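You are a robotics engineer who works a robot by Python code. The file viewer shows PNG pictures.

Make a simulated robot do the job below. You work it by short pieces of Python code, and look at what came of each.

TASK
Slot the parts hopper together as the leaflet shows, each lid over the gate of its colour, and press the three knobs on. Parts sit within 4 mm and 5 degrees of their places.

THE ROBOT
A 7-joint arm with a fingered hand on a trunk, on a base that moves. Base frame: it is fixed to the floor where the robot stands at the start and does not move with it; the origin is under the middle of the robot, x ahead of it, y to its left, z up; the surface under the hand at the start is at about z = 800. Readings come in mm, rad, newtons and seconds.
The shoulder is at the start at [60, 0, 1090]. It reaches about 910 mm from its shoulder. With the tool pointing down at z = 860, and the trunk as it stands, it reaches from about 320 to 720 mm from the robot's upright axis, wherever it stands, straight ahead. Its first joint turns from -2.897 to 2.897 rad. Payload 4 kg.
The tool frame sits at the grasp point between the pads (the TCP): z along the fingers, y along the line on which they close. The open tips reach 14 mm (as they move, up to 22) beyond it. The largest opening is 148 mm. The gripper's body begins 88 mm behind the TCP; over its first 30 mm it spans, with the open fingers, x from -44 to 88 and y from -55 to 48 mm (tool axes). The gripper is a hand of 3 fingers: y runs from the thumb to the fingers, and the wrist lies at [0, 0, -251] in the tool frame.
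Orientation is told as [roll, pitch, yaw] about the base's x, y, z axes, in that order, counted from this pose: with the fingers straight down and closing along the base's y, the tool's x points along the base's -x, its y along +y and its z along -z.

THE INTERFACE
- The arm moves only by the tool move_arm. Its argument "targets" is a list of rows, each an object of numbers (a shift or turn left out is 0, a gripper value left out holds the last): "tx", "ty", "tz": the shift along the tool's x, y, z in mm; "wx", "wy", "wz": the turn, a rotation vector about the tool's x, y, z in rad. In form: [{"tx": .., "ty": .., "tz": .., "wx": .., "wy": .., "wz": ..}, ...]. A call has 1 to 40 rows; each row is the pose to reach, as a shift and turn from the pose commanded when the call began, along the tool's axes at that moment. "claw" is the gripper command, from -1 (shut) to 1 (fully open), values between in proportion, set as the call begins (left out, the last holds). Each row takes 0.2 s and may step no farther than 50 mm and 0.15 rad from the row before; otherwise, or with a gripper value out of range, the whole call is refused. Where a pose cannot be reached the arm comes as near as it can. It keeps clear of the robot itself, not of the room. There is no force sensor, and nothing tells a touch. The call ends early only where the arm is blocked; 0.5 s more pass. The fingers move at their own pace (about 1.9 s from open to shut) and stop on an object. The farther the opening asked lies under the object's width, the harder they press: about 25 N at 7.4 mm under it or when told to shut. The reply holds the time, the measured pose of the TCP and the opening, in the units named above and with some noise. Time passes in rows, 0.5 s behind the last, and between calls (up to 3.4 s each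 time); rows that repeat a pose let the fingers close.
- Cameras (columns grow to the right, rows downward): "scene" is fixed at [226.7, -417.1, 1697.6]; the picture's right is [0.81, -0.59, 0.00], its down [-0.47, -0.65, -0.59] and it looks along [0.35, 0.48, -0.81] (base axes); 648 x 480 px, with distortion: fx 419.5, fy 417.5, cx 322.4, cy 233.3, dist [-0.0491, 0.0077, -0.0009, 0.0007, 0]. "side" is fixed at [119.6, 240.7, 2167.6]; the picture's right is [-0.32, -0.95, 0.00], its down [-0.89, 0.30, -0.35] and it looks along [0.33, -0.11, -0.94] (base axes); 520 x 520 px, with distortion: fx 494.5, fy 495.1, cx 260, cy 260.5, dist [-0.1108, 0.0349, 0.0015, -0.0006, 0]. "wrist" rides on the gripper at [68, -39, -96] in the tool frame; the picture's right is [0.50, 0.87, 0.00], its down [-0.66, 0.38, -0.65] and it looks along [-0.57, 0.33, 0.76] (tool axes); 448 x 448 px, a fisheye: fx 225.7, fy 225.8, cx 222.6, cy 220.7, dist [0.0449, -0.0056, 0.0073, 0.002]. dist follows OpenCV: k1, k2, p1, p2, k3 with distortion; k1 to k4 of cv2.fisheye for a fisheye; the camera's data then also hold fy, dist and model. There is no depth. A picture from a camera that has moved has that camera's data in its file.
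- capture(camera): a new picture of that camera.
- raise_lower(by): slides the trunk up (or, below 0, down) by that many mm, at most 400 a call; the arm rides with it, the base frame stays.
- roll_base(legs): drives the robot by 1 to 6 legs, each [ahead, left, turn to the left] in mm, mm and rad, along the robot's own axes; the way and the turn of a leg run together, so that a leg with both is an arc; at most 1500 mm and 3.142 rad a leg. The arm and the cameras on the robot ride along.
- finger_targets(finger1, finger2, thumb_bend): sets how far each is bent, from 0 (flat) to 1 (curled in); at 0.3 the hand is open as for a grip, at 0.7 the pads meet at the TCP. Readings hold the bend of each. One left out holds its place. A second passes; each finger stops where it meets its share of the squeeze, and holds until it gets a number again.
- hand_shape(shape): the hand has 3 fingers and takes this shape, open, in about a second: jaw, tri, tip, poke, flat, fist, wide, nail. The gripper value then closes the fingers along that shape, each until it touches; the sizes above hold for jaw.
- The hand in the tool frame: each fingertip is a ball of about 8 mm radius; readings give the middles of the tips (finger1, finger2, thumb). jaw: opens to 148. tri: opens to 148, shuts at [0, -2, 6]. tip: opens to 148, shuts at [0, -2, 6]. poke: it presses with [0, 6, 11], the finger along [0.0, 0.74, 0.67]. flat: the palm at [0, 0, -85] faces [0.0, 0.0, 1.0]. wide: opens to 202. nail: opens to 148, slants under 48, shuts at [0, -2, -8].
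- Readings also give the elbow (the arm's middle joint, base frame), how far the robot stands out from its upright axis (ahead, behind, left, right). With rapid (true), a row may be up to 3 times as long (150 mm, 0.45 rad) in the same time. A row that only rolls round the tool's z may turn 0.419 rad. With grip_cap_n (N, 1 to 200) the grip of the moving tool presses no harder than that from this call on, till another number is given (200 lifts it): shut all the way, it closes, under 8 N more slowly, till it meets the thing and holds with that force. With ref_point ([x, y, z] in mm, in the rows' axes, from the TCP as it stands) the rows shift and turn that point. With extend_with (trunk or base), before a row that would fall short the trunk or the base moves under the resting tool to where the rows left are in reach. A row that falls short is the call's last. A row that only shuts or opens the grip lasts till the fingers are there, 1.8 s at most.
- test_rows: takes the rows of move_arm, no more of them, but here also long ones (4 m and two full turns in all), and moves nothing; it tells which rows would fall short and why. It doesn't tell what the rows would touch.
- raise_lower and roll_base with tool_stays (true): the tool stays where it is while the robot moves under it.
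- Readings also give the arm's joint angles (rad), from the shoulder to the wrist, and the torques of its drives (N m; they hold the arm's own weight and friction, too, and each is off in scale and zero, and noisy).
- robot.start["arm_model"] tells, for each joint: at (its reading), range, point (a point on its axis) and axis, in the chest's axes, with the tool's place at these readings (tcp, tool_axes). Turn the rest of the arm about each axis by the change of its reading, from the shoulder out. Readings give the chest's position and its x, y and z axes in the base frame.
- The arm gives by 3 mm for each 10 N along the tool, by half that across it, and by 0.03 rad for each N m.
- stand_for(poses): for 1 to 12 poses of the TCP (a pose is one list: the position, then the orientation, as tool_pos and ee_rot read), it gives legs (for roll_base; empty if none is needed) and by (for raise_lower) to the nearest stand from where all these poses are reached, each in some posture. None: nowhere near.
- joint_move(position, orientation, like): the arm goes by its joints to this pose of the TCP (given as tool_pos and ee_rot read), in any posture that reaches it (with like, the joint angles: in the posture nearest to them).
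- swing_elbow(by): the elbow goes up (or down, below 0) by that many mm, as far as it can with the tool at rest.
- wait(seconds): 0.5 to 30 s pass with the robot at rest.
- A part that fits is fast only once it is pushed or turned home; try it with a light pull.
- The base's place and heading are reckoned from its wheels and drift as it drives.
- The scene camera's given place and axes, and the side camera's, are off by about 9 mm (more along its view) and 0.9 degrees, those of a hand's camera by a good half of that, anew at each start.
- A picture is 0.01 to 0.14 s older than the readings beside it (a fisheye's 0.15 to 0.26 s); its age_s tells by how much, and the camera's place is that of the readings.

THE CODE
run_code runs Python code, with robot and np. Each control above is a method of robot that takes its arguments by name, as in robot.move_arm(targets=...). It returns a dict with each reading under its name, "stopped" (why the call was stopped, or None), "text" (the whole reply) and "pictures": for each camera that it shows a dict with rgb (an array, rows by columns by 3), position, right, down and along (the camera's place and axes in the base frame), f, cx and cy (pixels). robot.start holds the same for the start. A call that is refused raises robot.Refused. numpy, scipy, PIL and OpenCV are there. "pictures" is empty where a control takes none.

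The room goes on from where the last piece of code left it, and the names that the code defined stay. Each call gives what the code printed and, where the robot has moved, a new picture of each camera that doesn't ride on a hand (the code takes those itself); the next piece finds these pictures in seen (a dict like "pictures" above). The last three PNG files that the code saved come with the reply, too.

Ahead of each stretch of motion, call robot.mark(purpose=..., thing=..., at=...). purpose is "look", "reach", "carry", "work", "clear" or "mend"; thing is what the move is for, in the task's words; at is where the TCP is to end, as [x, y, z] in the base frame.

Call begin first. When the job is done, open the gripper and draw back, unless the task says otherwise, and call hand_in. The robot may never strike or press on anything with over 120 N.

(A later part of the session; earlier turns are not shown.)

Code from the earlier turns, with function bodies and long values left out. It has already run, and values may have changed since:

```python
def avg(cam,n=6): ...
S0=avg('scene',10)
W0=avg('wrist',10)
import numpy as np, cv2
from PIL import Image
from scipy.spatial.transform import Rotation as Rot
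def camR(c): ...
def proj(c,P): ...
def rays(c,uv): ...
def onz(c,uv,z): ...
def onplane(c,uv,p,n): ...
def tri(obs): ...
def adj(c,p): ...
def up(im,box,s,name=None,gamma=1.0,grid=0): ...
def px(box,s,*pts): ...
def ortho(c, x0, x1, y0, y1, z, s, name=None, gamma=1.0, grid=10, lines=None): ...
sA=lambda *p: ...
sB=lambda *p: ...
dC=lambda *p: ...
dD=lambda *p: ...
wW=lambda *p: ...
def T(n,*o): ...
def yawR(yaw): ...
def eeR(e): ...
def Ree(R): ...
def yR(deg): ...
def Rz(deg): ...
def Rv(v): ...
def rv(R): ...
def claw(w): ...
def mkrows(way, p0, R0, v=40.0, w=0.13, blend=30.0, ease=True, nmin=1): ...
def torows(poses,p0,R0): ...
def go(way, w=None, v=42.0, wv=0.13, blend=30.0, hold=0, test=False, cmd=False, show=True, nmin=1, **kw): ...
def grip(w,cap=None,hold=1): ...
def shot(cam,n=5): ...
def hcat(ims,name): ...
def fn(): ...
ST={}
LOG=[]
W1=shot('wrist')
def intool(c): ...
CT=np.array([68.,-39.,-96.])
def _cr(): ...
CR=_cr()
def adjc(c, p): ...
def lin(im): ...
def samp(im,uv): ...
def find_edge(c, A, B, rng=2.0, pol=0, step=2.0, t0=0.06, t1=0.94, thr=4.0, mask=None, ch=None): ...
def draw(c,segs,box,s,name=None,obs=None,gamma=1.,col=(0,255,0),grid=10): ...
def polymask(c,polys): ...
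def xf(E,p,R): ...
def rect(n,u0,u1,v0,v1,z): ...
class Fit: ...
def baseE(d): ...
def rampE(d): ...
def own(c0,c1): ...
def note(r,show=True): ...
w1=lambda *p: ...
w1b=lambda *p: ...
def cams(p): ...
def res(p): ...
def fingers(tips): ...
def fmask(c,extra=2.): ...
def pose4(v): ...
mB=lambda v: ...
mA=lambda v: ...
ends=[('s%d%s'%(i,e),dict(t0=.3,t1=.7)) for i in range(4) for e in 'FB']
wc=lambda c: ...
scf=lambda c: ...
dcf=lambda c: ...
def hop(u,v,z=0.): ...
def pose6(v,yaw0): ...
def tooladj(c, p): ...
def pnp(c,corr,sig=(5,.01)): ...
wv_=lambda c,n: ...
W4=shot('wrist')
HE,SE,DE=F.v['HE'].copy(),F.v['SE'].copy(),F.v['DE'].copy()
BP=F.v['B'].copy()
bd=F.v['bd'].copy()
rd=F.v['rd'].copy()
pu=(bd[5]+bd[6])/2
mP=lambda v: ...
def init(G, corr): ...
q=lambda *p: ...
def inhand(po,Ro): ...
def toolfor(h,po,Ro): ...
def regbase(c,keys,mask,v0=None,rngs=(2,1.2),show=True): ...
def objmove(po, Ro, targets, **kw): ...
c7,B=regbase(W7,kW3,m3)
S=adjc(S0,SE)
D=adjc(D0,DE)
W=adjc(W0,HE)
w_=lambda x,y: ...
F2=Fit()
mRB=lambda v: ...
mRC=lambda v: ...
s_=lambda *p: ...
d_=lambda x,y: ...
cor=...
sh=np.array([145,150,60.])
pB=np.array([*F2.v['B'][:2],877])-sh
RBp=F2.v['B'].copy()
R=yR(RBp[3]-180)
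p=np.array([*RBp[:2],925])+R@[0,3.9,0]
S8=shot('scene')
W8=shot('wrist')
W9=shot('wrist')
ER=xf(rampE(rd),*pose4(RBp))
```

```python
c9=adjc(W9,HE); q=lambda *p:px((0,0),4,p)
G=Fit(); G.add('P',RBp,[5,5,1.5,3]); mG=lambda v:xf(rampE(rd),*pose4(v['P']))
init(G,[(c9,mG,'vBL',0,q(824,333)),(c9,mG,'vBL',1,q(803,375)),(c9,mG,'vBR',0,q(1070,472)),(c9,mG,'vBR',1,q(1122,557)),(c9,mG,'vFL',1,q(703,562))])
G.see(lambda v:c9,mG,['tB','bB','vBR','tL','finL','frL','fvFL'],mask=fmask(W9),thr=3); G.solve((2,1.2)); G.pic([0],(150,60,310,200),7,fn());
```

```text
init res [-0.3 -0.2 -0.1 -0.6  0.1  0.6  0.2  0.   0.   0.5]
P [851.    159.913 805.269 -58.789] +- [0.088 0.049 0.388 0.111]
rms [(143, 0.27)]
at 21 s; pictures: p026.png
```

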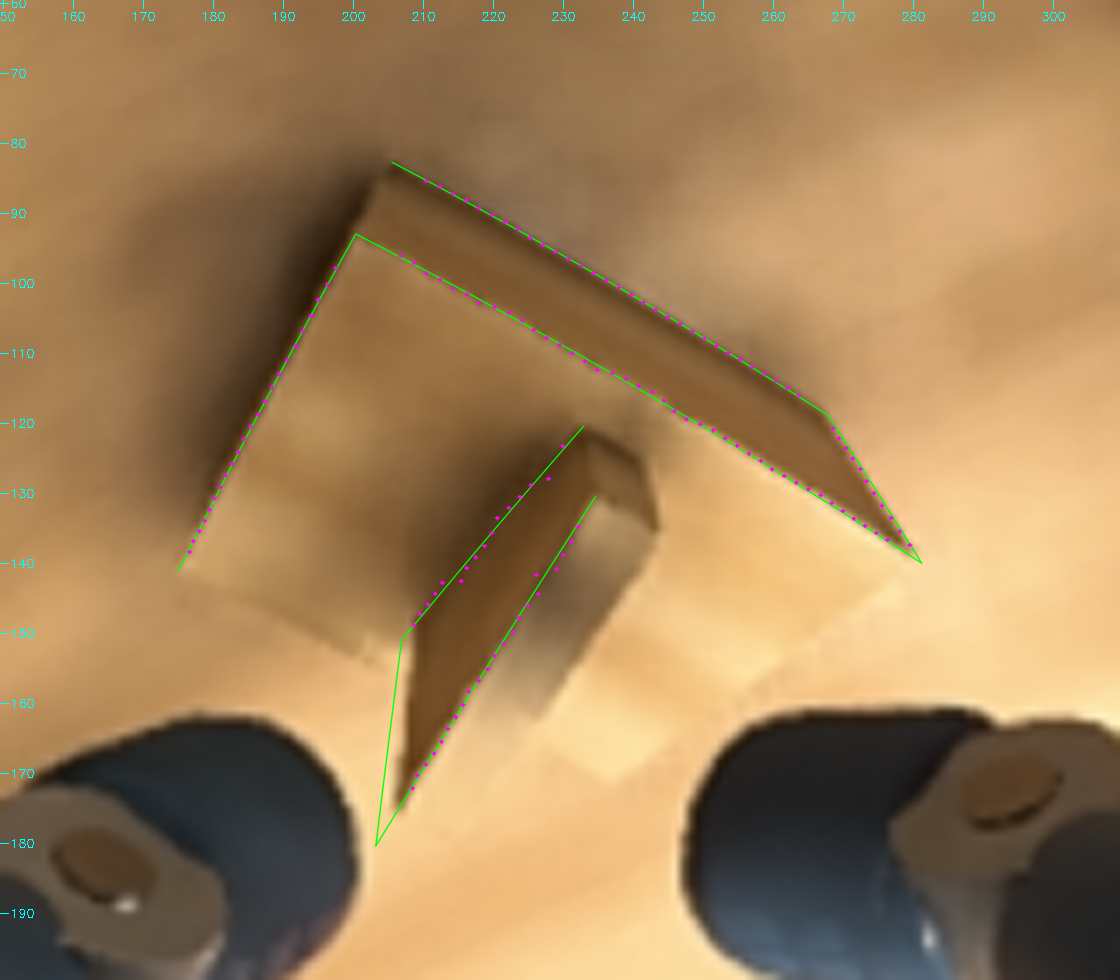

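```python
P=G.v['P']; R=yR(P[3]-180); p=np.array([P[0],P[1],P[2]+72])+R@[3,3.7,0]
go([(p+[0,0,20],R),(p,R)],v=25,blend=8)
grip(0)
H=inhand(*pose4(P)); print(H[0])
pt_,Rt_=toolfor(H,hop(pu,86,8),Rz(BP[3]))
robot.mark(purpose='carry',thing='second ramp',at=[float(pt_[0]),float(pt_[1]),883])
way=[(ST['p']+[-10,0,50],ST['R']),(pt_+[15,0,22],Rt_),(pt_,Rt_)]
go(way,blend=25,test=True)
```

```text
t 22.8 p [849.04 155.75 877.19] rpy [  0.    -0.07 121.21] (read [848.6, 155.6, 877.3] ) w 30.6 tips [[19.4, 10.8, 5.7], [-19.7, 12.4, 5.2], [-0.2, -23.2, 5.8]] 
  q [-0.297, 1.41, -0.986, 0.695, 1.009, 1.344, 2.314] tq [-0.11, -23.25, -4.64, -3.37, 0.03, -0.05, 0.0] base [141.6, 145.6, 0.004] chest z 1147.6  
t 24.1 p [848.95 155.74 877.48] rpy [  0.    -0.06 121.21] (read [848.6, 155.6, 877.5] ) w 11.6 tips [[12.1, 6.7, 5.6], [-9.7, 6.2, 6.6], [-0.3, -15.7, 5.5]] 
  q [-0.297, 1.41, -0.986, 0.696, 1.009, 1.344, 2.314] tq [0.0, -23.08, -4.62, -3.61, 0.03, -0.02, -0.03] base [141.6, 145.6, 0.004] chest z 1147.6  
[-2.43 -3.92 72.21]
13 every row is in reach
fingertips at the last pose, as now bent (base frame): [[481.0, 179.0, 901.0], [460.0, 179.0, 900.0], [469.0, 202.0, 901.0]]
at 24 s; pictures: scene, side
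```

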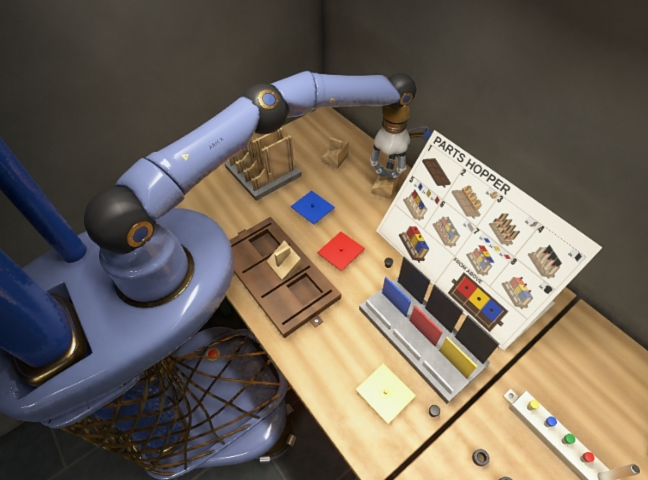

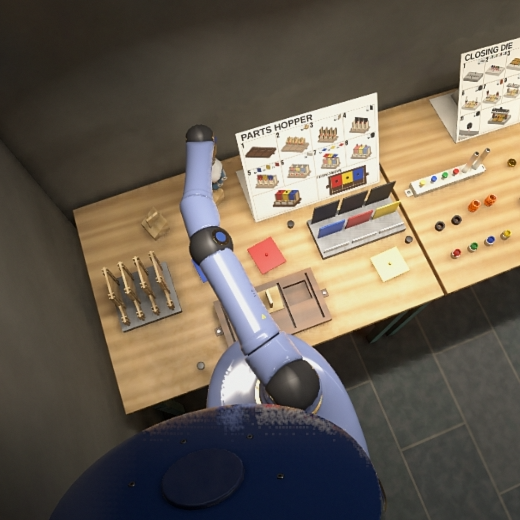

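```python
way=[(ST['p']+[-10,0,50],ST['R']),(pt_+[70,0,25],Rt_),(pt_+[0,0,14],Rt_),(pt_,Rt_)]
go(way,blend=20,hold=2)
Wa=shot('wrist'); Sa=shot('scene')
po,Ro=ST['p']+ST['R']@H[0],ST['R']@H[1]
draw(adjc(Wa,HE),list(xf(baseE(bd),*pose4(BP)).values())+list(xf(rampE(rd),po,Ro).values()),(100,20,448,300),4,fn(),grid=20);
```

```text
t 28.0 p [470.63 185.29 906.42] rpy [   0.29   -0.02 -178.63] (read [469.4, 185.1, 906.3] ) w 10.4 tips [[6.0, 5.6, 2.9], [-3.9, 5.0, 4.8], [0.0, -13.1, 5.1]] 
  q [-1.049, 0.543, -0.983, 2.527, 1.019, 0.522, 0.733] tq [0.31, -8.78, -3.09, -2.78, -0.02, 0.07, 0.03] base [141.6, 145.6, 0.004] chest z 1150.6
at 28 s; pictures: scene, side, p027.png
```

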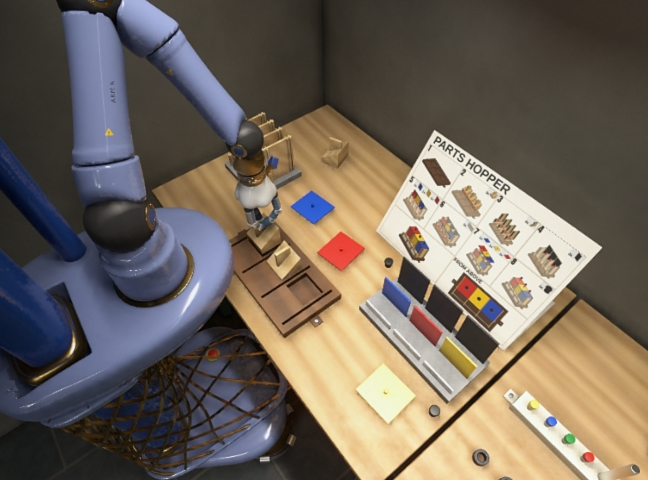

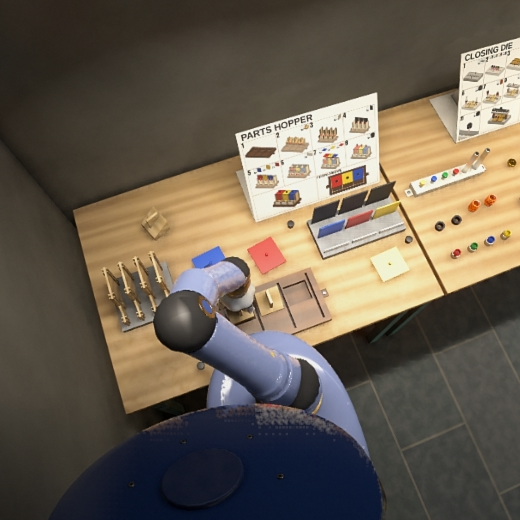

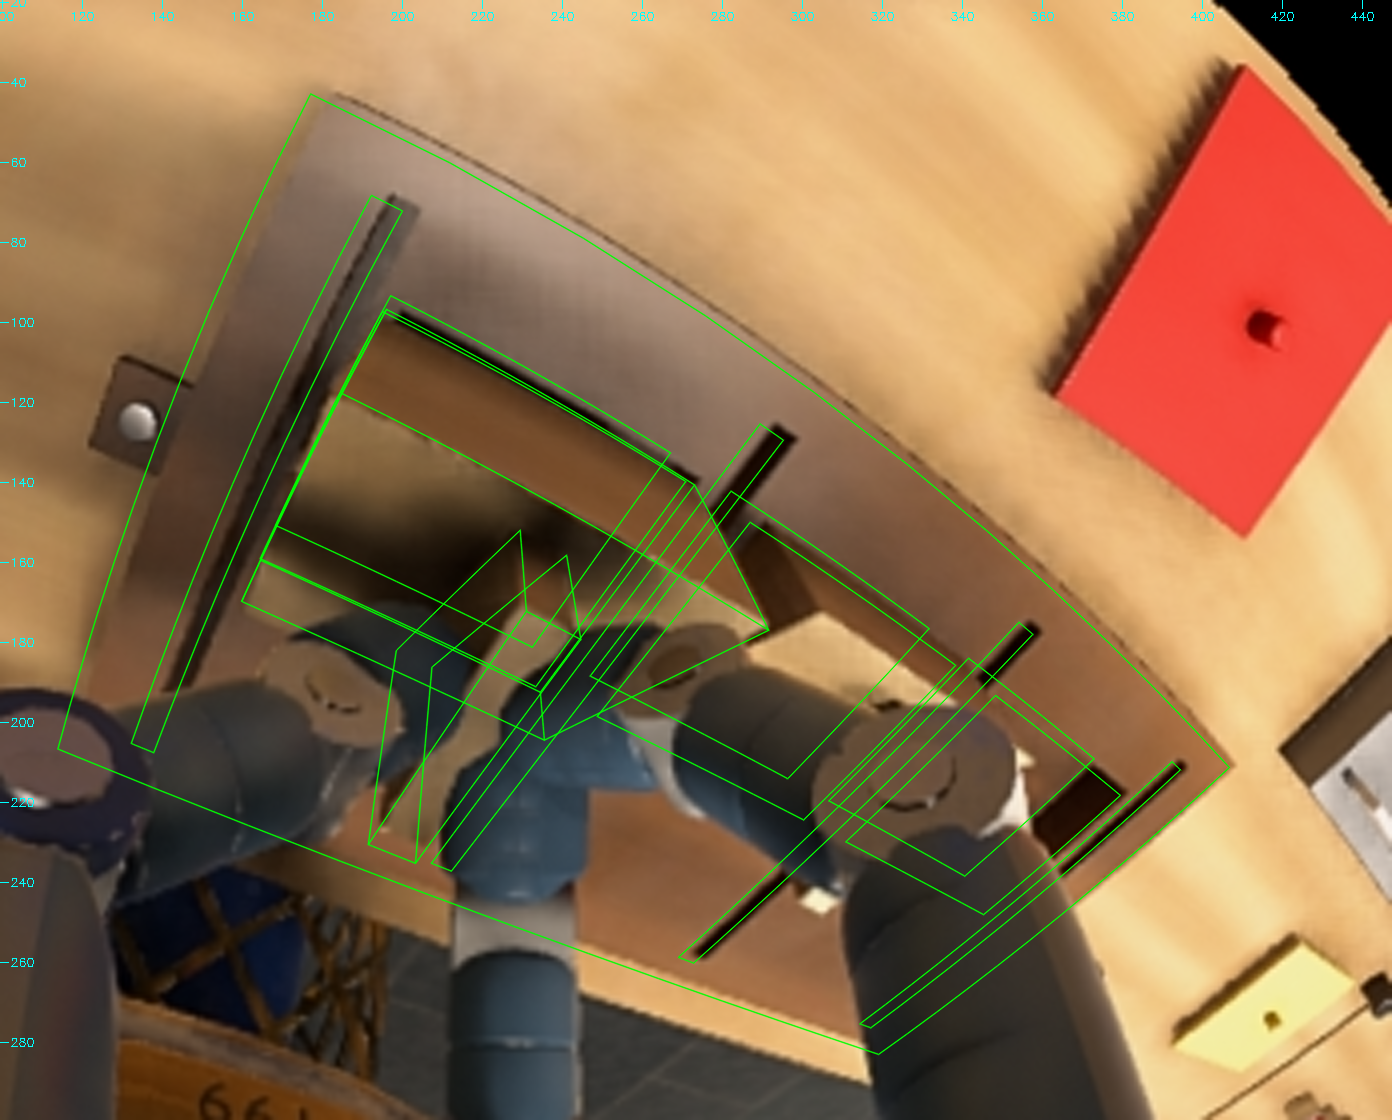

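```python
OD=dict(p=np.zeros(3),R=np.eye(3))
def odcam(c):
    d=dict(c); R=OD['R']@camR(c); d['position']=OD['R']@c['position']+OD['p']; d['right'],d['down'],d['along']=R.T; return d
def note(r,show=True):
    ST['r']=r; c=odcam(robot.capture(camera='wrist')['pictures']['wrist']); Rt=camR(c)@CR.T
    ST['R']=Rt; ST['p']=c['position']-Rt@CT; LOG.append({k:v for k,v in r.items() if k not in('pictures','text')}); LOG[-1]['p']=ST['p']; LOG[-1]['R']=Rt
    if show: print('t',r['clock'],'p',ST['p'],'rpy',np.degrees(Ree(Rt)),'w',r['grip_width'],'tips',r['fingertips'],'\n  q',r['joint angles'],'tq',r['joint torques'],'base',r['robot x, y, heading'],'chest z',r['chest position'][2],'STOP' if r['stopped'] else '',r['stopped'] or '')
    return r
_shot=shot
def shot(cam,n=5):
    q=_shot(cam,n); return odcam(q) if cam=='wrist' else q
def setod(c,V):
    # fold a view's shift and yaw into the frame of the readings
    Q=Rv([0,0,V[5]]); sh=c['tp']+np.array([V[0],V[1],0])-Q@c['tp']
    OD['p']=Q@OD['p']+sh; OD['R']=Q@OD['R']
    for a,b in(('p','R'),('cp','cR')): ST[a]=Q@ST[a]+sh; ST[b]=Q@ST[b]
    d=tooladj(c,np.array([V[0],V[1],0,0,0,V[5]])); d['tp']=Q@c['tp']+sh; d['tR']=Q@c['tR']; print('OD',OD['p'],np.degrees(rv(OD['R']))); return d
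def coarse(c,E,keys,mask=None,rx=6,ry=6,rz=2,st=.75,R=np.eye(3),cap=25.):
    P=[];Tn=[]
    for k in keys:
        k=k[0] if isinstance(k,tuple) else k; A,B=map(np.array,E[k]); n=int(np.clip(np.linalg.norm(np.diff(proj(c,[A,B]),axis=0))/4,2,14))
        P+=list(A+((np.arange(n)+.5)/n)[:,None]*(B-A)); Tn+=[(B-A)/np.linalg.norm(B-A)]*n
    P=np.array(P); uv=proj(c,P); d=proj(c,P+np.array(Tn)*.1)-uv; d/=np.linalg.norm(d,axis=1)[:,None]; nn=np.stack([-d[:,1],d[:,0]],1)
    J=np.stack([proj(c,P+R[:,i])-uv for i in range(3)],2)
    im=cv2.GaussianBlur(c['rgbf'],(0,0),.7); gx=cv2.Sobel(im,cv2.CV_32F,1,0)/8; gy=cv2.Sobel(im,cv2.CV_32F,0,1)/8
    if mask is not None: gx=gx*(1-mask[...,None]); gy=gy*(1-mask[...,None])
    g=np.array([(x,y,z) for x in np.arange(-rx,rx+.01,st) for y in np.arange(-ry,ry+.01,st) for z in(np.arange(-rz,rz+.01,1.) if rz else [0])])
    U=(uv[None]+np.einsum('nij,gj->gni',J,g)).astype(np.float32)
    f=lambda a:cv2.remap(a.astype(np.float32),U[...,0],U[...,1],cv2.INTER_LINEAR)
    e=np.linalg.norm(f(gx)*nn[None,:,0,None]+f(gy)*nn[None,:,1,None],axis=2)
    sc=np.tanh(e/cap).mean(1); return R@g[sc.argmax()]
def hull(c,pts,grow=3):
    m=np.zeros(c['rgbf'].shape[:2],np.uint8); q=proj(c,pts); q=q[np.abs(q).max(1)<3000]
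    if len(q)>2: cv2.fillConvexPoly(m,cv2.convexHull(q.round().astype(np.int32)),1)
    return cv2.dilate(m,np.ones((2*grow+1,2*grow+1),np.uint8))
def Epts(E): return np.array([np.array(a)+t*(np.array(b)-np.array(a)) for a,b in E.values() for t in(0,.25,.5,.75,1)])
def regE(c,E,keys,mask,rx=6,show=True,sig=(2,.004),thr=6):
    c0=adjc(c,HE); B=Fit(); B.add('V',np.zeros(6),[sig[0]]*3+[sig[1]]*3)
    if rx: B.v['V'][:3]=-coarse(c0,E,keys,mask,rx,rx)
    B.pri['V']=(B.v['V'].copy(),B.pri['V'][1]); cf=lambda v:tooladj(c0,v['V'])
    B.see(cf,lambda v:E,keys,mask=mask,thr=thr); B.solve((2.5,1.5,1.2),show); return cf(B.v),B
def fitobj(views,E0,po,Ro,sig=(3,3),rx=3,rz=2,show=True,rngs=(2,1.5,1.2)):
    # views: (camera, keys, mask, sigma px)
    G=Fit(); G.add('P',np.zeros(6),np.r_[np.broadcast_to(sig[0],3),np.broadcast_to(sig[1],3)])
    ps=lambda v:(po+Ro@v['P'][:3],Ro@Rv(np.radians(v['P'][3:]))); mf=lambda v:xf(E0,*ps(v))
    if rx: G.v['P'][:3]=Ro.T@coarse(views[0][0],mf(G.v),views[0][1],views[0][2],rx,rx,rz,.5,Ro)
    for c,k,m,sg in views: G.see(lambda v,c=c:c,mf,k,mask=m,thr=3,sig=sg)
    G.solve(rngs,show); return (*ps(G.v),G)
def rel(po,Ro,pt,Rt): print('   off target: uvz',Rz(BP[3]).T@(po-pt),'deg',np.degrees(Rz(BP[3]).T@rv(Ro@Rt.T)))
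EBw=xf(baseE(bd),*pose4(BP)); RB=Rz(BP[3]); ER0=rampE(rd)
c0=adjc(Wa,HE)
kall=[k for k in EBw if k[0] in 'osp' and not(k[0]=='s' and k[2] in 'FB')]+ends
m=fmask(Wa)|hull(c0,Epts(xf(ER0,po,Ro)),4)|hull(c0,Epts(xf(ER0,hop(pu,0,-17.5),RB)),6)
ca,B=regE(Wa,EBw,[k for k in kall if k!='oB'],m,sig=(2,.006)); B.rep(0)
H=inhand(po,Ro); Wa=setod(Wa,B.v['V']); po,Ro=ST['p']+ST['R']@H[0],ST['R']@H[1]
kr=['tB','bB','vBL','vBR','tL','finL','fvBL','fvBR']
po,Ro,G=fitobj([(ca,kr,fmask(Wa),.4),(adjc(Sa,SE),['tF','tR','vBR','vFR'],None,1.)],ER0,po,Ro); G.rep(0); rel(po,Ro,hop(pu,86),RB)
hcat([G.pic([0],(150,80,310,240),6),B.pic([0],(100,20,420,300),3)],fn())
```

```text
V [-2.085  2.878  0.871 -0.001 -0.001 -0.001] +- [0.249 0.191 0.33  0.002 0.002 0.001]
rms [(83, 0.16)]
oF(20) 0.00; oL(17) -0.10; oR(2) 0.05; s0L(26) 0.11; s0R(3) 0.39; s1L(1) -0.00; s1R(1) -0.10; s2L(3) -0.08; s2R(2) -0.17; s0B(2) 0.10; s1B(2) -0.11; s2F(2) -0.00; s3B(2) 0.08
OD [-2.24  3.28  0.  ] [ 0.    0.   -0.05]
P [ 1.421  0.863  0.128  0.597 -1.417  0.721] +- [0.082 0.181 0.348 0.19  0.074 0.109]
rms [(131, 0.32), (28, 0.33)]
tB(36) 0.10; bB(39) -0.00; vBL(5) 0.13; vBR(13) -0.38; tL(14) 0.09; finL(10) -0.23; fvBL(9) -0.25; fvBR(5) 0.11
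   off target: uvz [1.72 3.97 6.13] deg [ 0.3  -1.46  0.44]
at 28 s; pictures: p028.png
```

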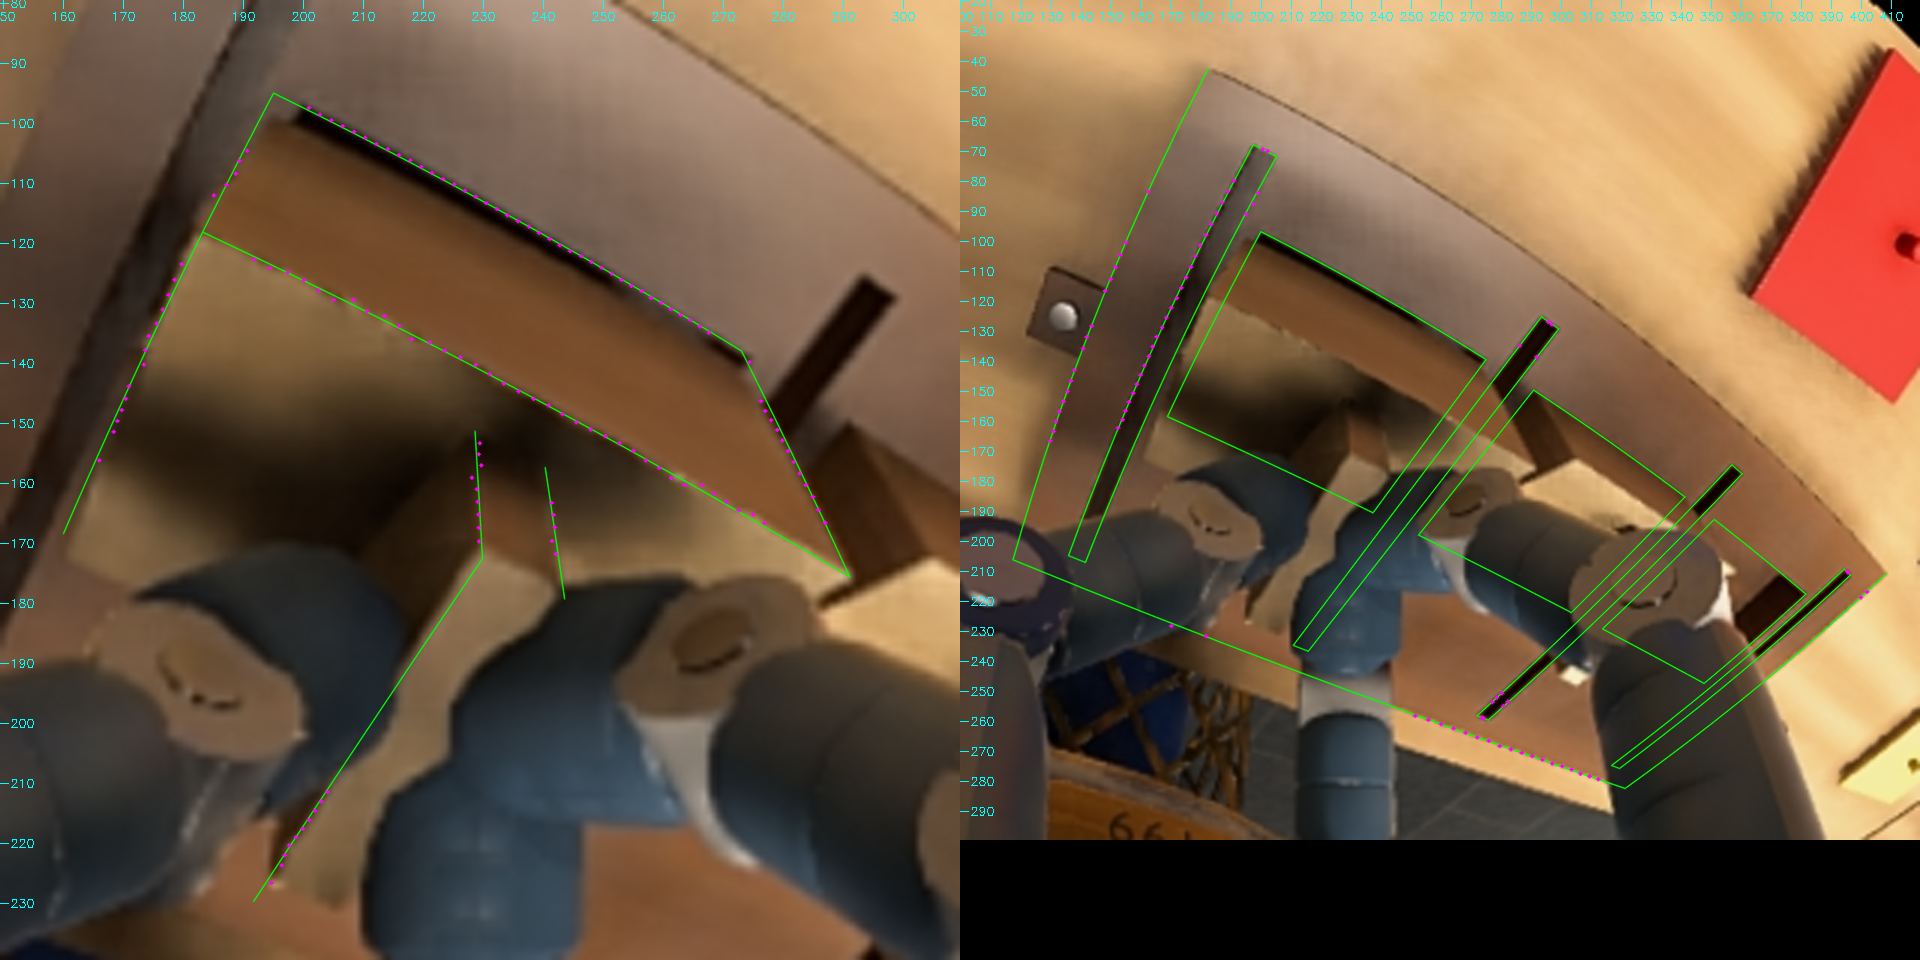

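```python
def fmask(c,extra=1.):
    ct=intool(adjc(c,HE)); m=np.zeros((448,448),np.uint8); m[388:]=1
    for J in fingers(c['tips']):
        for (a,b,r) in((J[0],J[1],12),(J[1],J[2],11),(J[2],J[3],10)):
            for t in np.linspace(0,1,12):
                p=a+t*(b-a); d=np.linalg.norm(p-ct['position']); q=proj(ct,p)[0]
                cv2.circle(m,(int(q[0]),int(q[1])),int(np.arcsin(min(r/d,1))*226*1.03+extra),1,-1)
    return m
po,Ro=ST['p']+ST['R']@H[0],ST['R']@H[1]
c0=adjc(Wa,HE)
m=fmask(Wa)|hull(c0,Epts(xf(ER0,po,Ro)),1)|hull(c0,Epts(xf(ER0,hop(pu,0,-5),RB)),1)
ca,B=regE(Wa,EBw,[k for k in kall if k not in('oB','p0B')]+[('p0B',dict(pol=-1))],m,rx=0,thr=4); B.rep(0)
kr=['tB',('bB',dict(pol=1,ch=(1,0,-.5))),'vBL','vBR','tL','finL','fvBL','fvBR']
po,Ro,G=fitobj([(ca,kr,fmask(Wa),.4),(adjc(Sa,SE),['tF','tR','vBR','vFR'],None,1.)],ER0,po,Ro,rx=0,rngs=(3,2,1.2)); G.rep(0); rel(po,Ro,hop(pu,86),RB)
hcat([G.pic([0],(150,80,310,240),6),B.pic([0],(100,20,420,300),3)],fn())
Image.fromarray((Wa['rgbf']*(1-.5*fmask(Wa)[...,None])+60*fmask(Wa)[...,None]*np.array([1,0,0])).astype(np.uint8)).resize((896,896)).save(fn())
```

```text
V [ 0.19  -0.042  0.942  0.     0.    -0.   ] +- [0.12  0.116 0.196 0.001 0.001 0.001]
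rms [(164, 0.15)]
oF(25) -0.00; oL(24) 0.00; oR(6) -0.01; s0L(29) 0.11; s0R(17) 0.18; s1L(4) 0.03; s1R(5) -0.13; s2L(6) -0.14; s2R(5) -0.11; s3L(1) -0.29; s3R(2) -0.01; s0B(2) 0.29; s1B(2) -0.00; s2F(2) -0.00; s2B(2) 0.10; s3B(2) 0.11; p0B(30) -0.00
P [-0.428 -0.524  1.721 -0.834  0.817  1.421] +- [0.072 0.098 0.289 0.121 0.073 0.082]
rms [(154, 0.28), (28, 0.58)]
tB(39) 0.01; bB(38) 0.09; vBL(8) -0.03; vBR(16) -0.00; tL(22) 0.03; finL(17) -0.05; fvBL(7) 0.17; fvBR(7) -0.12
   off target: uvz [-0.14  2.6   7.73] deg [-1.12  0.78  1.13]
at 28 s; pictures: p029.png, p030.png
```

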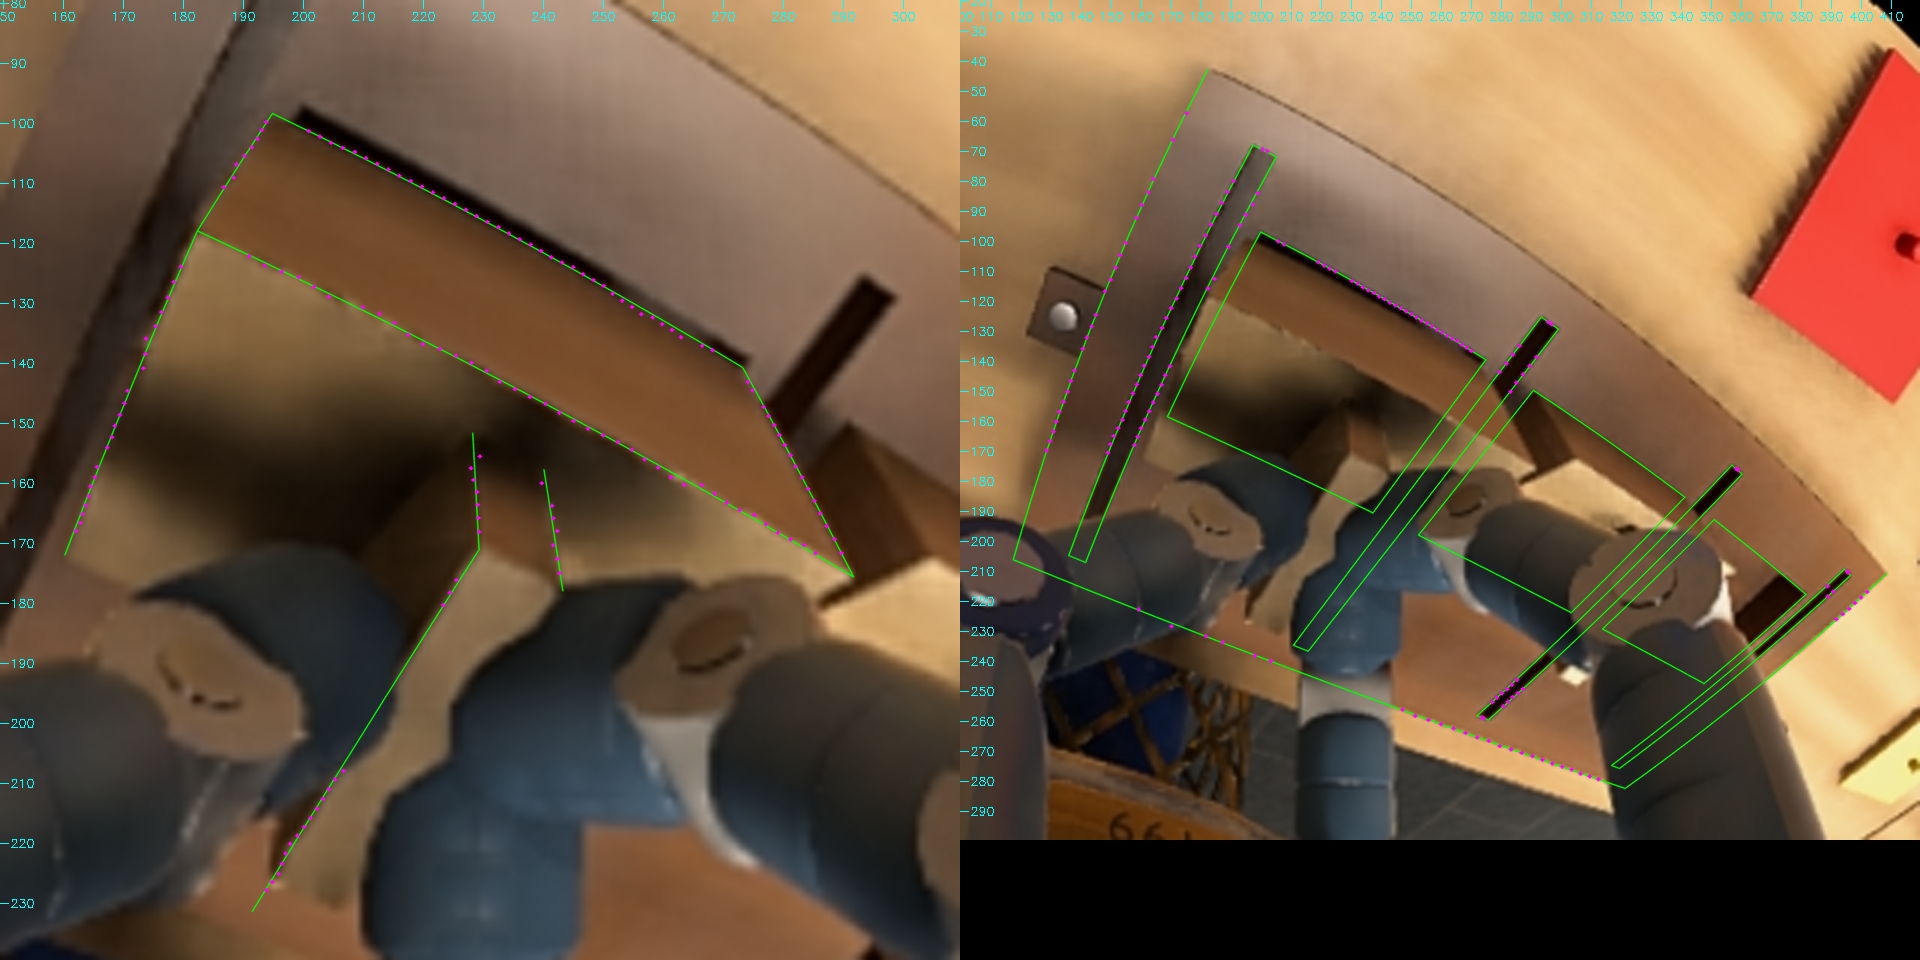

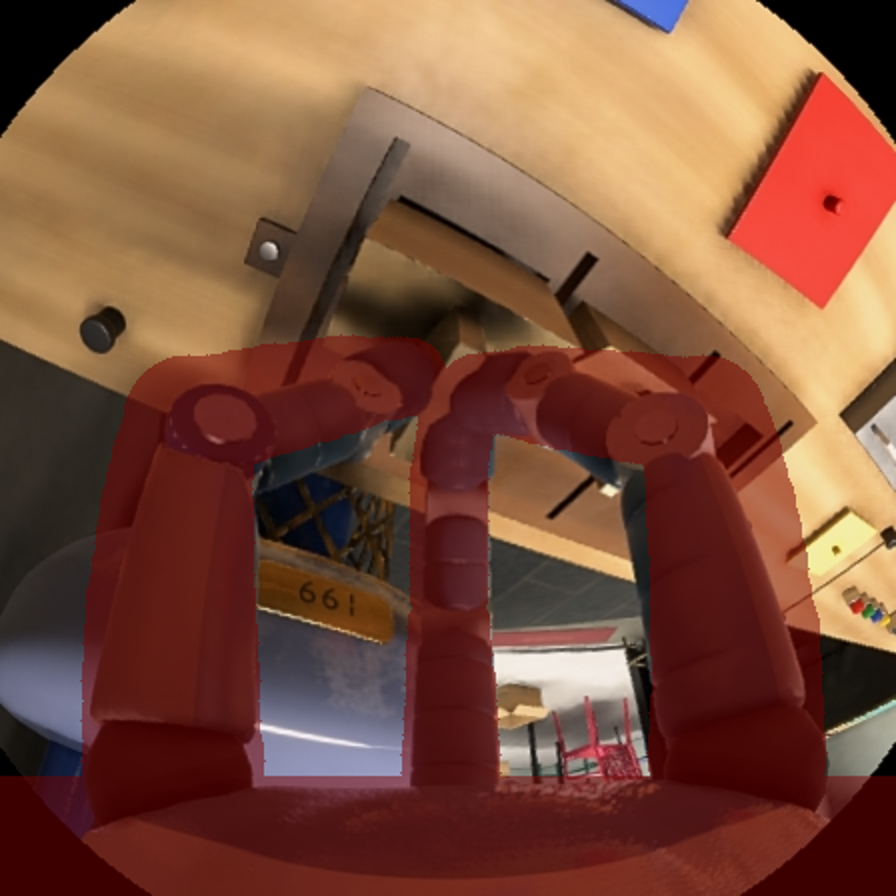

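```python
for c,pp in((W4,[(111.5,209),(181,191.5),(88,385)]),(W1,[(91.3,204),(165,182.5),(88,385)]),(W0,[(45.5,201),(64,143.5),(85,385)])):
    ct=intool(adjc(c,HE)); print([onplane(ct,p,[x,0,0],[1,0,0])[0] for p,x in zip(pp,(10,9,0))])
def meas_ramp(v,po,Ro,others,keys,vsig=.4,pic=True,rx=0,bkeys=None):
    Wa=shot('wrist'); c0=adjc(Wa,HE)
    m=fmask(Wa)|hull(c0,Epts(xf(ER0,po,Ro)),1)
    for o in others: m|=hull(c0,Epts(xf(ER0,hop(pu,o,-5),RB)),1)
    ca,B=regE(Wa,EBw,bkeys or [k for k in kall if k not in('oB','p0B')],m,rx=rx,thr=4)
    po,Ro,G=fitobj([(ca,keys,fmask(Wa),.4)],ER0,po,Ro,rx=0,rngs=(2,1.5,1.2),sig=(1,.5)); rel(po,Ro,hop(pu,v),RB)
    if pic: hcat([G.pic([0],(150,80,310,240),6),B.pic([0],(60,0,400,300),3)],fn())
    return po,Ro
objmove(po,Ro,[(hop(pu,86,2.5),RB)],v=4,hold=2)
po,Ro=meas_ramp(86,hop(pu,86,2.5),RB,[0],kr)
```

```text
[array([ 10.  , -46.98, -44.57]), array([  9.  , -26.24, -19.27]), array([  0.  , -37.53, -91.9 ])]
[array([ 10.  , -53.36, -45.96]), array([  9.  , -33.71, -17.99]), array([  0.  , -37.53, -91.9 ])]
[array([ 10.  , -65.96, -52.19]), array([  9.  , -78.41, -20.98]), array([  0.  , -38.21, -92.1 ])]
t 29.3 p [468.14 185.84 903.31] rpy [  -0.85    0.87 -179.81] w 10.4 tips [[6.0, 5.6, 2.9], [-3.9, 5.0, 4.8], [0.0, -13.1, 5.1]] 
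  q [-0.99, 0.525, -0.941, 2.55, 1.086, 0.492, 0.66] tq [0.04, -9.11, -2.94, -2.45, -0.03, 0.05, 0.04] base [141.6, 145.6, 0.004] chest z 1150.6  
V [ 0.728 -0.485 -0.196  0.001 -0.001  0.003] +- [0.191 0.113 0.189 0.001 0.001 0.001]
rms [(139, 0.16)]
P [-0.136  0.884  2.389 -0.567  1.352  0.438] +- [0.08  0.116 0.327 0.141 0.072 0.085]
rms [(147, 0.35)]
   off target: uvz [-0.14  0.88  4.89] deg [-0.57  1.35  0.44]
at 29 s; pictures: scene, side, p031.png
```

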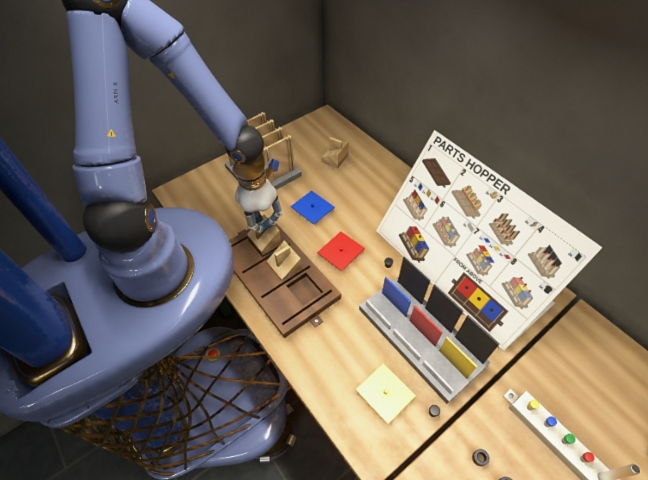

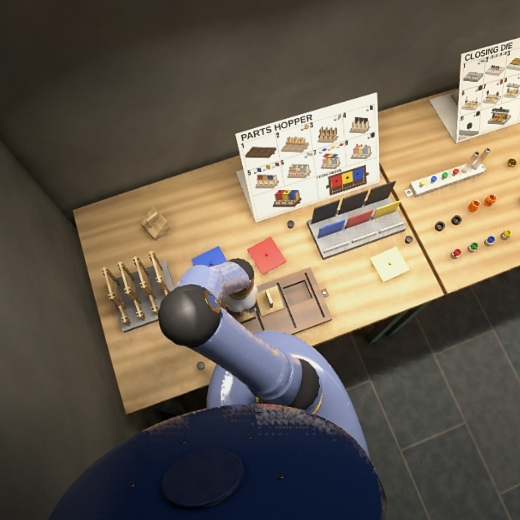

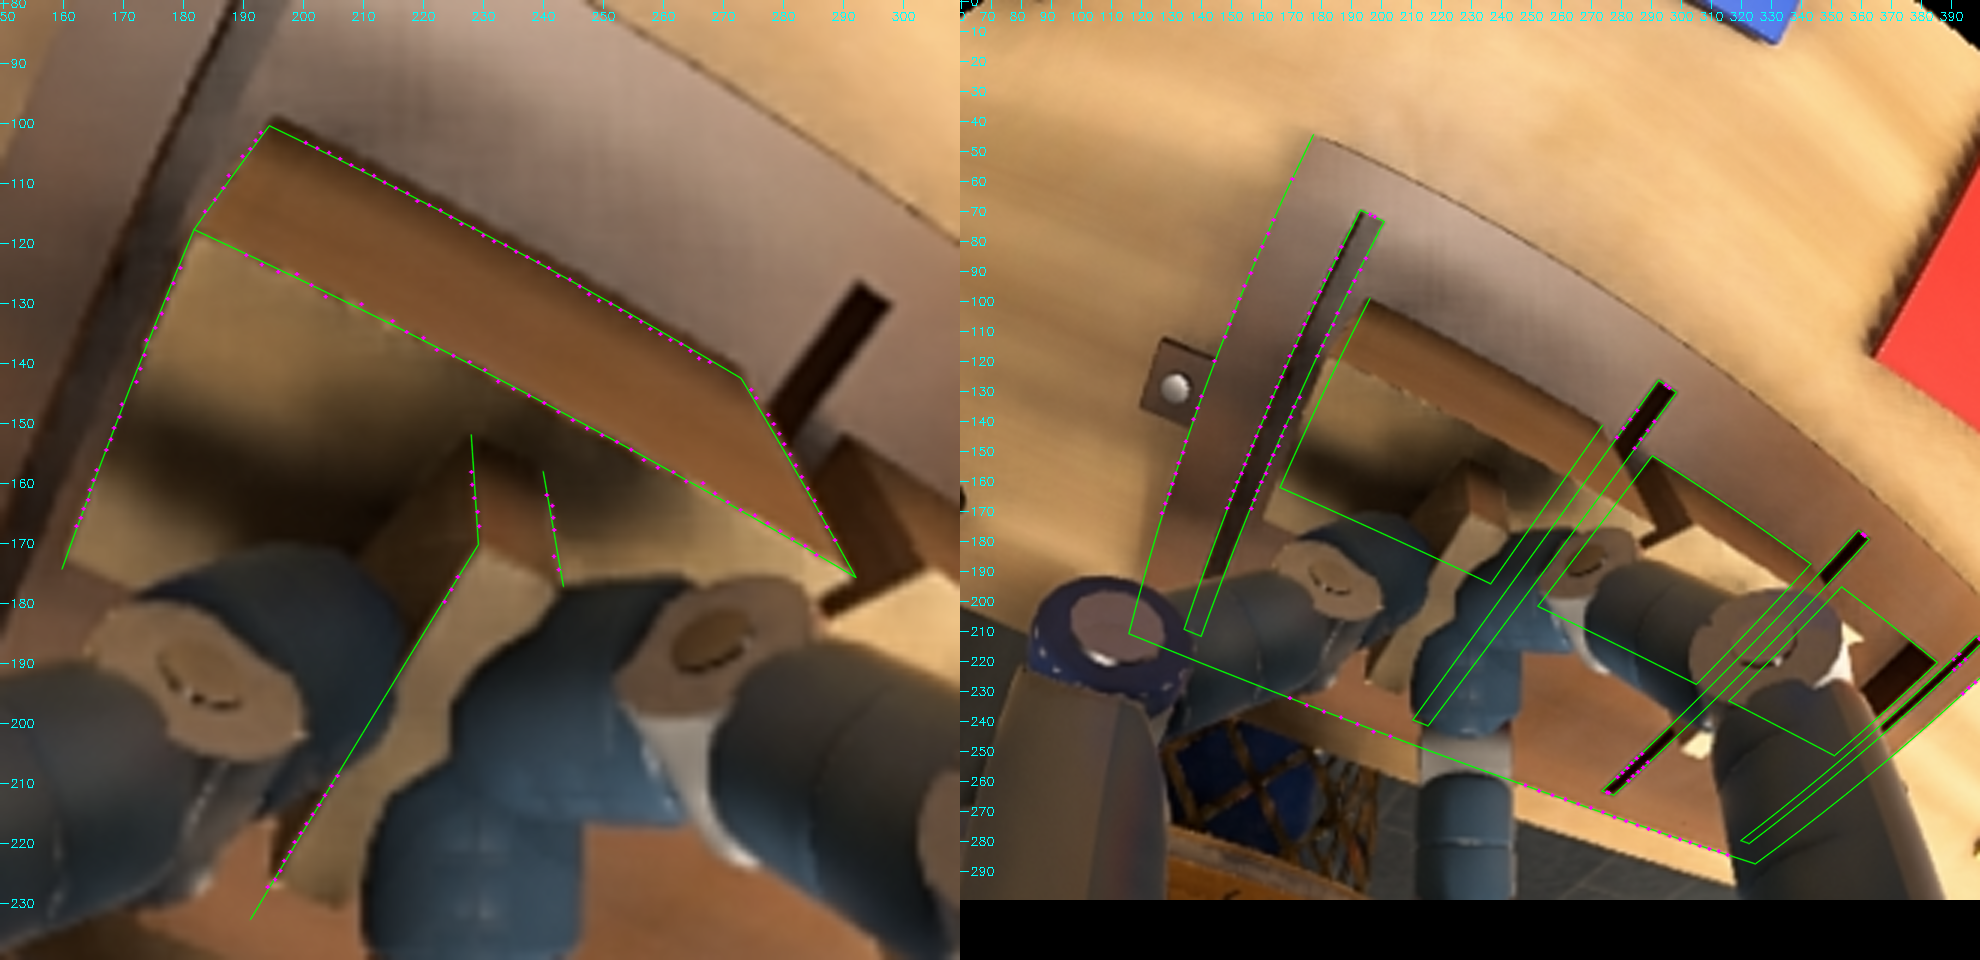

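```python
def fingers(tips):
    out=[]; rr=[12.6,22.7,82]
    for t,az in zip(tips,(30,150,-90)):
        e=np.array([np.cos(np.radians(az)),np.sin(np.radians(az)),0]); r=float(np.array(t)@e)
        f=lambda a,b:e*(np.interp(r,rr,a)+min(r-12.6,0)*.6)+np.array([0,0,np.interp(r,rr,b)])
        out.append([f([37.5]*3,[-92]*3),f([47,53.4,66],[-44.6,-46,-52]),f([26,33.7,78.4],[-19,-18,-21]),np.array(t,float)])
    return out
def incam(c,po,Ro): R=camR(c); return R.T@(po-c['position']),R.T@Ro
def fromcam(c,h): R=camR(c); return c['position']+R@h[0],R@h[1]
E_=G.items[0]['modf'](G.v); 
def poseof(E_,E0):
    A=np.array([p for k in E0 for p in E0[k]],float); Bq=np.array([p for k in E0 for p in E_[k]],float)
    R=Rot.align_vectors(Bq-Bq.mean(0),A-A.mean(0))[0].as_matrix(); return Bq.mean(0)-R@A.mean(0),R
HC=incam(ca,*poseof(E_,ER0))
def where_ramp(v,others,HC,rx=0,bkeys=None):
    Wa=shot('wrist'); c0=adjc(Wa,HE)
    m=fmask(Wa)|hull(c0,Epts(xf(ER0,*fromcam(c0,HC))),1)
    for o in others: m|=hull(c0,Epts(xf(ER0,hop(pu,o,-5),RB)),1)
    ca,B=regE(Wa,EBw,bkeys or [k for k in kall if k not in('oB','p0B','p2B','p1B','p2F')],m,rx=rx,thr=4)
    po,Ro=fromcam(ca,HC); rel(po,Ro,hop(pu,v),RB)
    draw(ca,list(xf(ER0,po,Ro).values()),(130,70,330,250),6,fn(),obs=[u for o in B.items[0]['o'] for u in o[2]]); return po,Ro
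po,Ro=where_ramp(86,[0],HC)
```

```text
V [ 0.758 -0.491 -0.209  0.001 -0.001  0.003] +- [0.186 0.1   0.174 0.001 0.001 0.001]
rms [(184, 0.15)]
   off target: uvz [1.18 1.35 3.5 ] deg [ 0.06 -0.16  0.19]
at 29 s; pictures: p032.png
```

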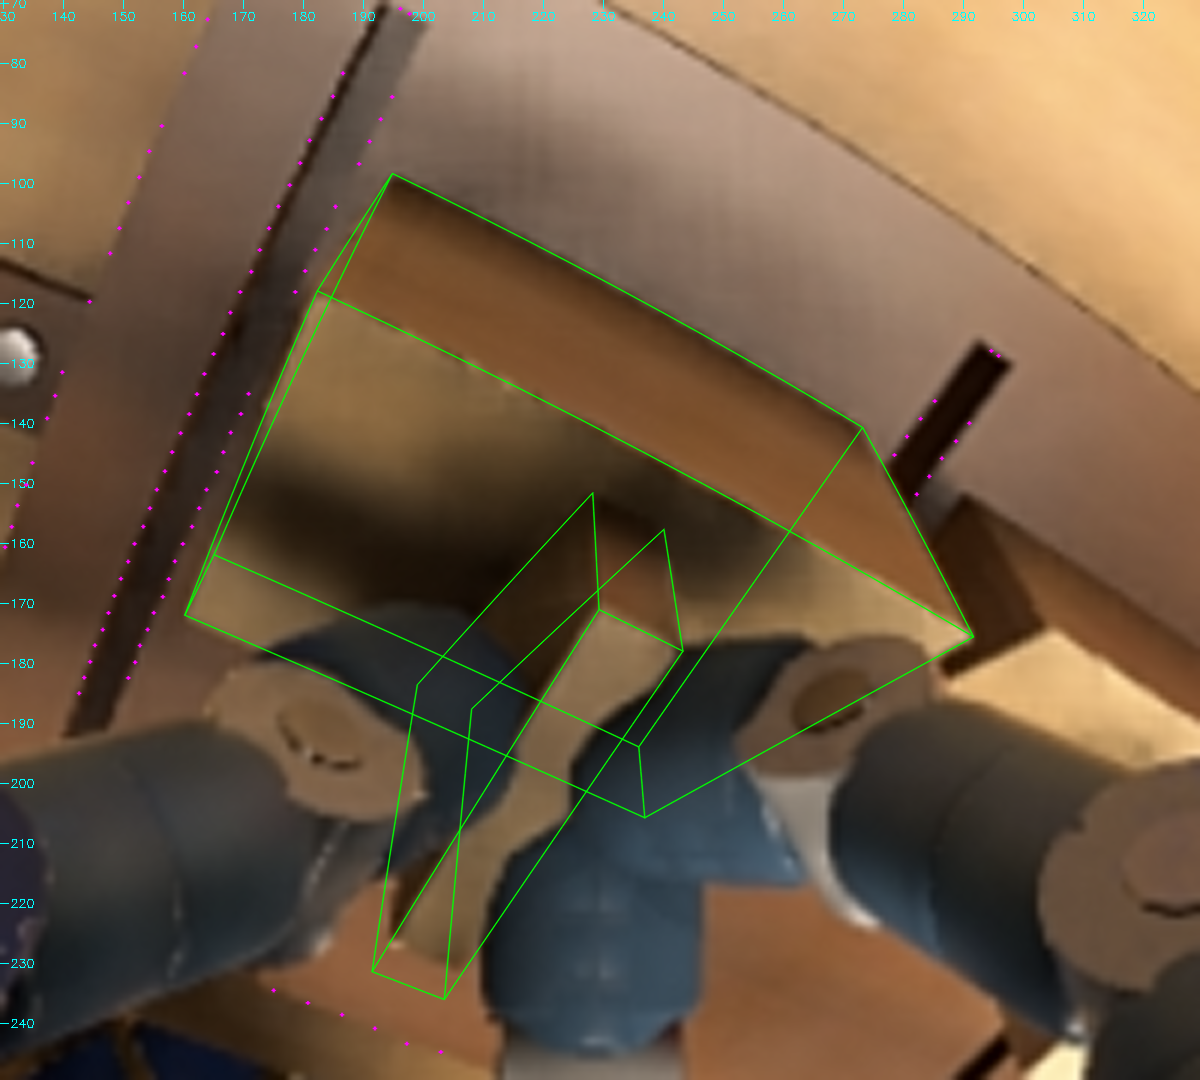

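```python
objmove(po,Ro,[(hop(pu,86,2.5),RB),(hop(pu,86,-3.5),RB)],v=2.5,blend=0,hold=1)
po,Ro=where_ramp(86,[0],HC)
```

```text
t 31.2 p [464.64 182.96 895.9 ] rpy [  -0.87    0.87 -179.8 ] w 10.4 tips [[6.0, 5.6, 2.9], [-3.9, 5.0, 4.8], [0.0, -13.1, 5.1]] 
  q [-0.944, 0.541, -0.894, 2.553, 1.141, 0.471, 0.606] tq [-0.22, -9.11, -2.82, -2.6, 0.01, 0.14, 0.04] base [141.6, 145.6, 0.004] chest z 1150.6  
V [ 2.742  0.757 -0.562 -0.    -0.001  0.002] +- [0.17  0.087 0.155 0.001 0.001 0.001]
rms [(192, 0.16)]
   off target: uvz [-0.38 -0.3  -4.26] deg [ 0.01 -0.16  0.16]
at 31 s; pictures: scene, side, p033.png
```

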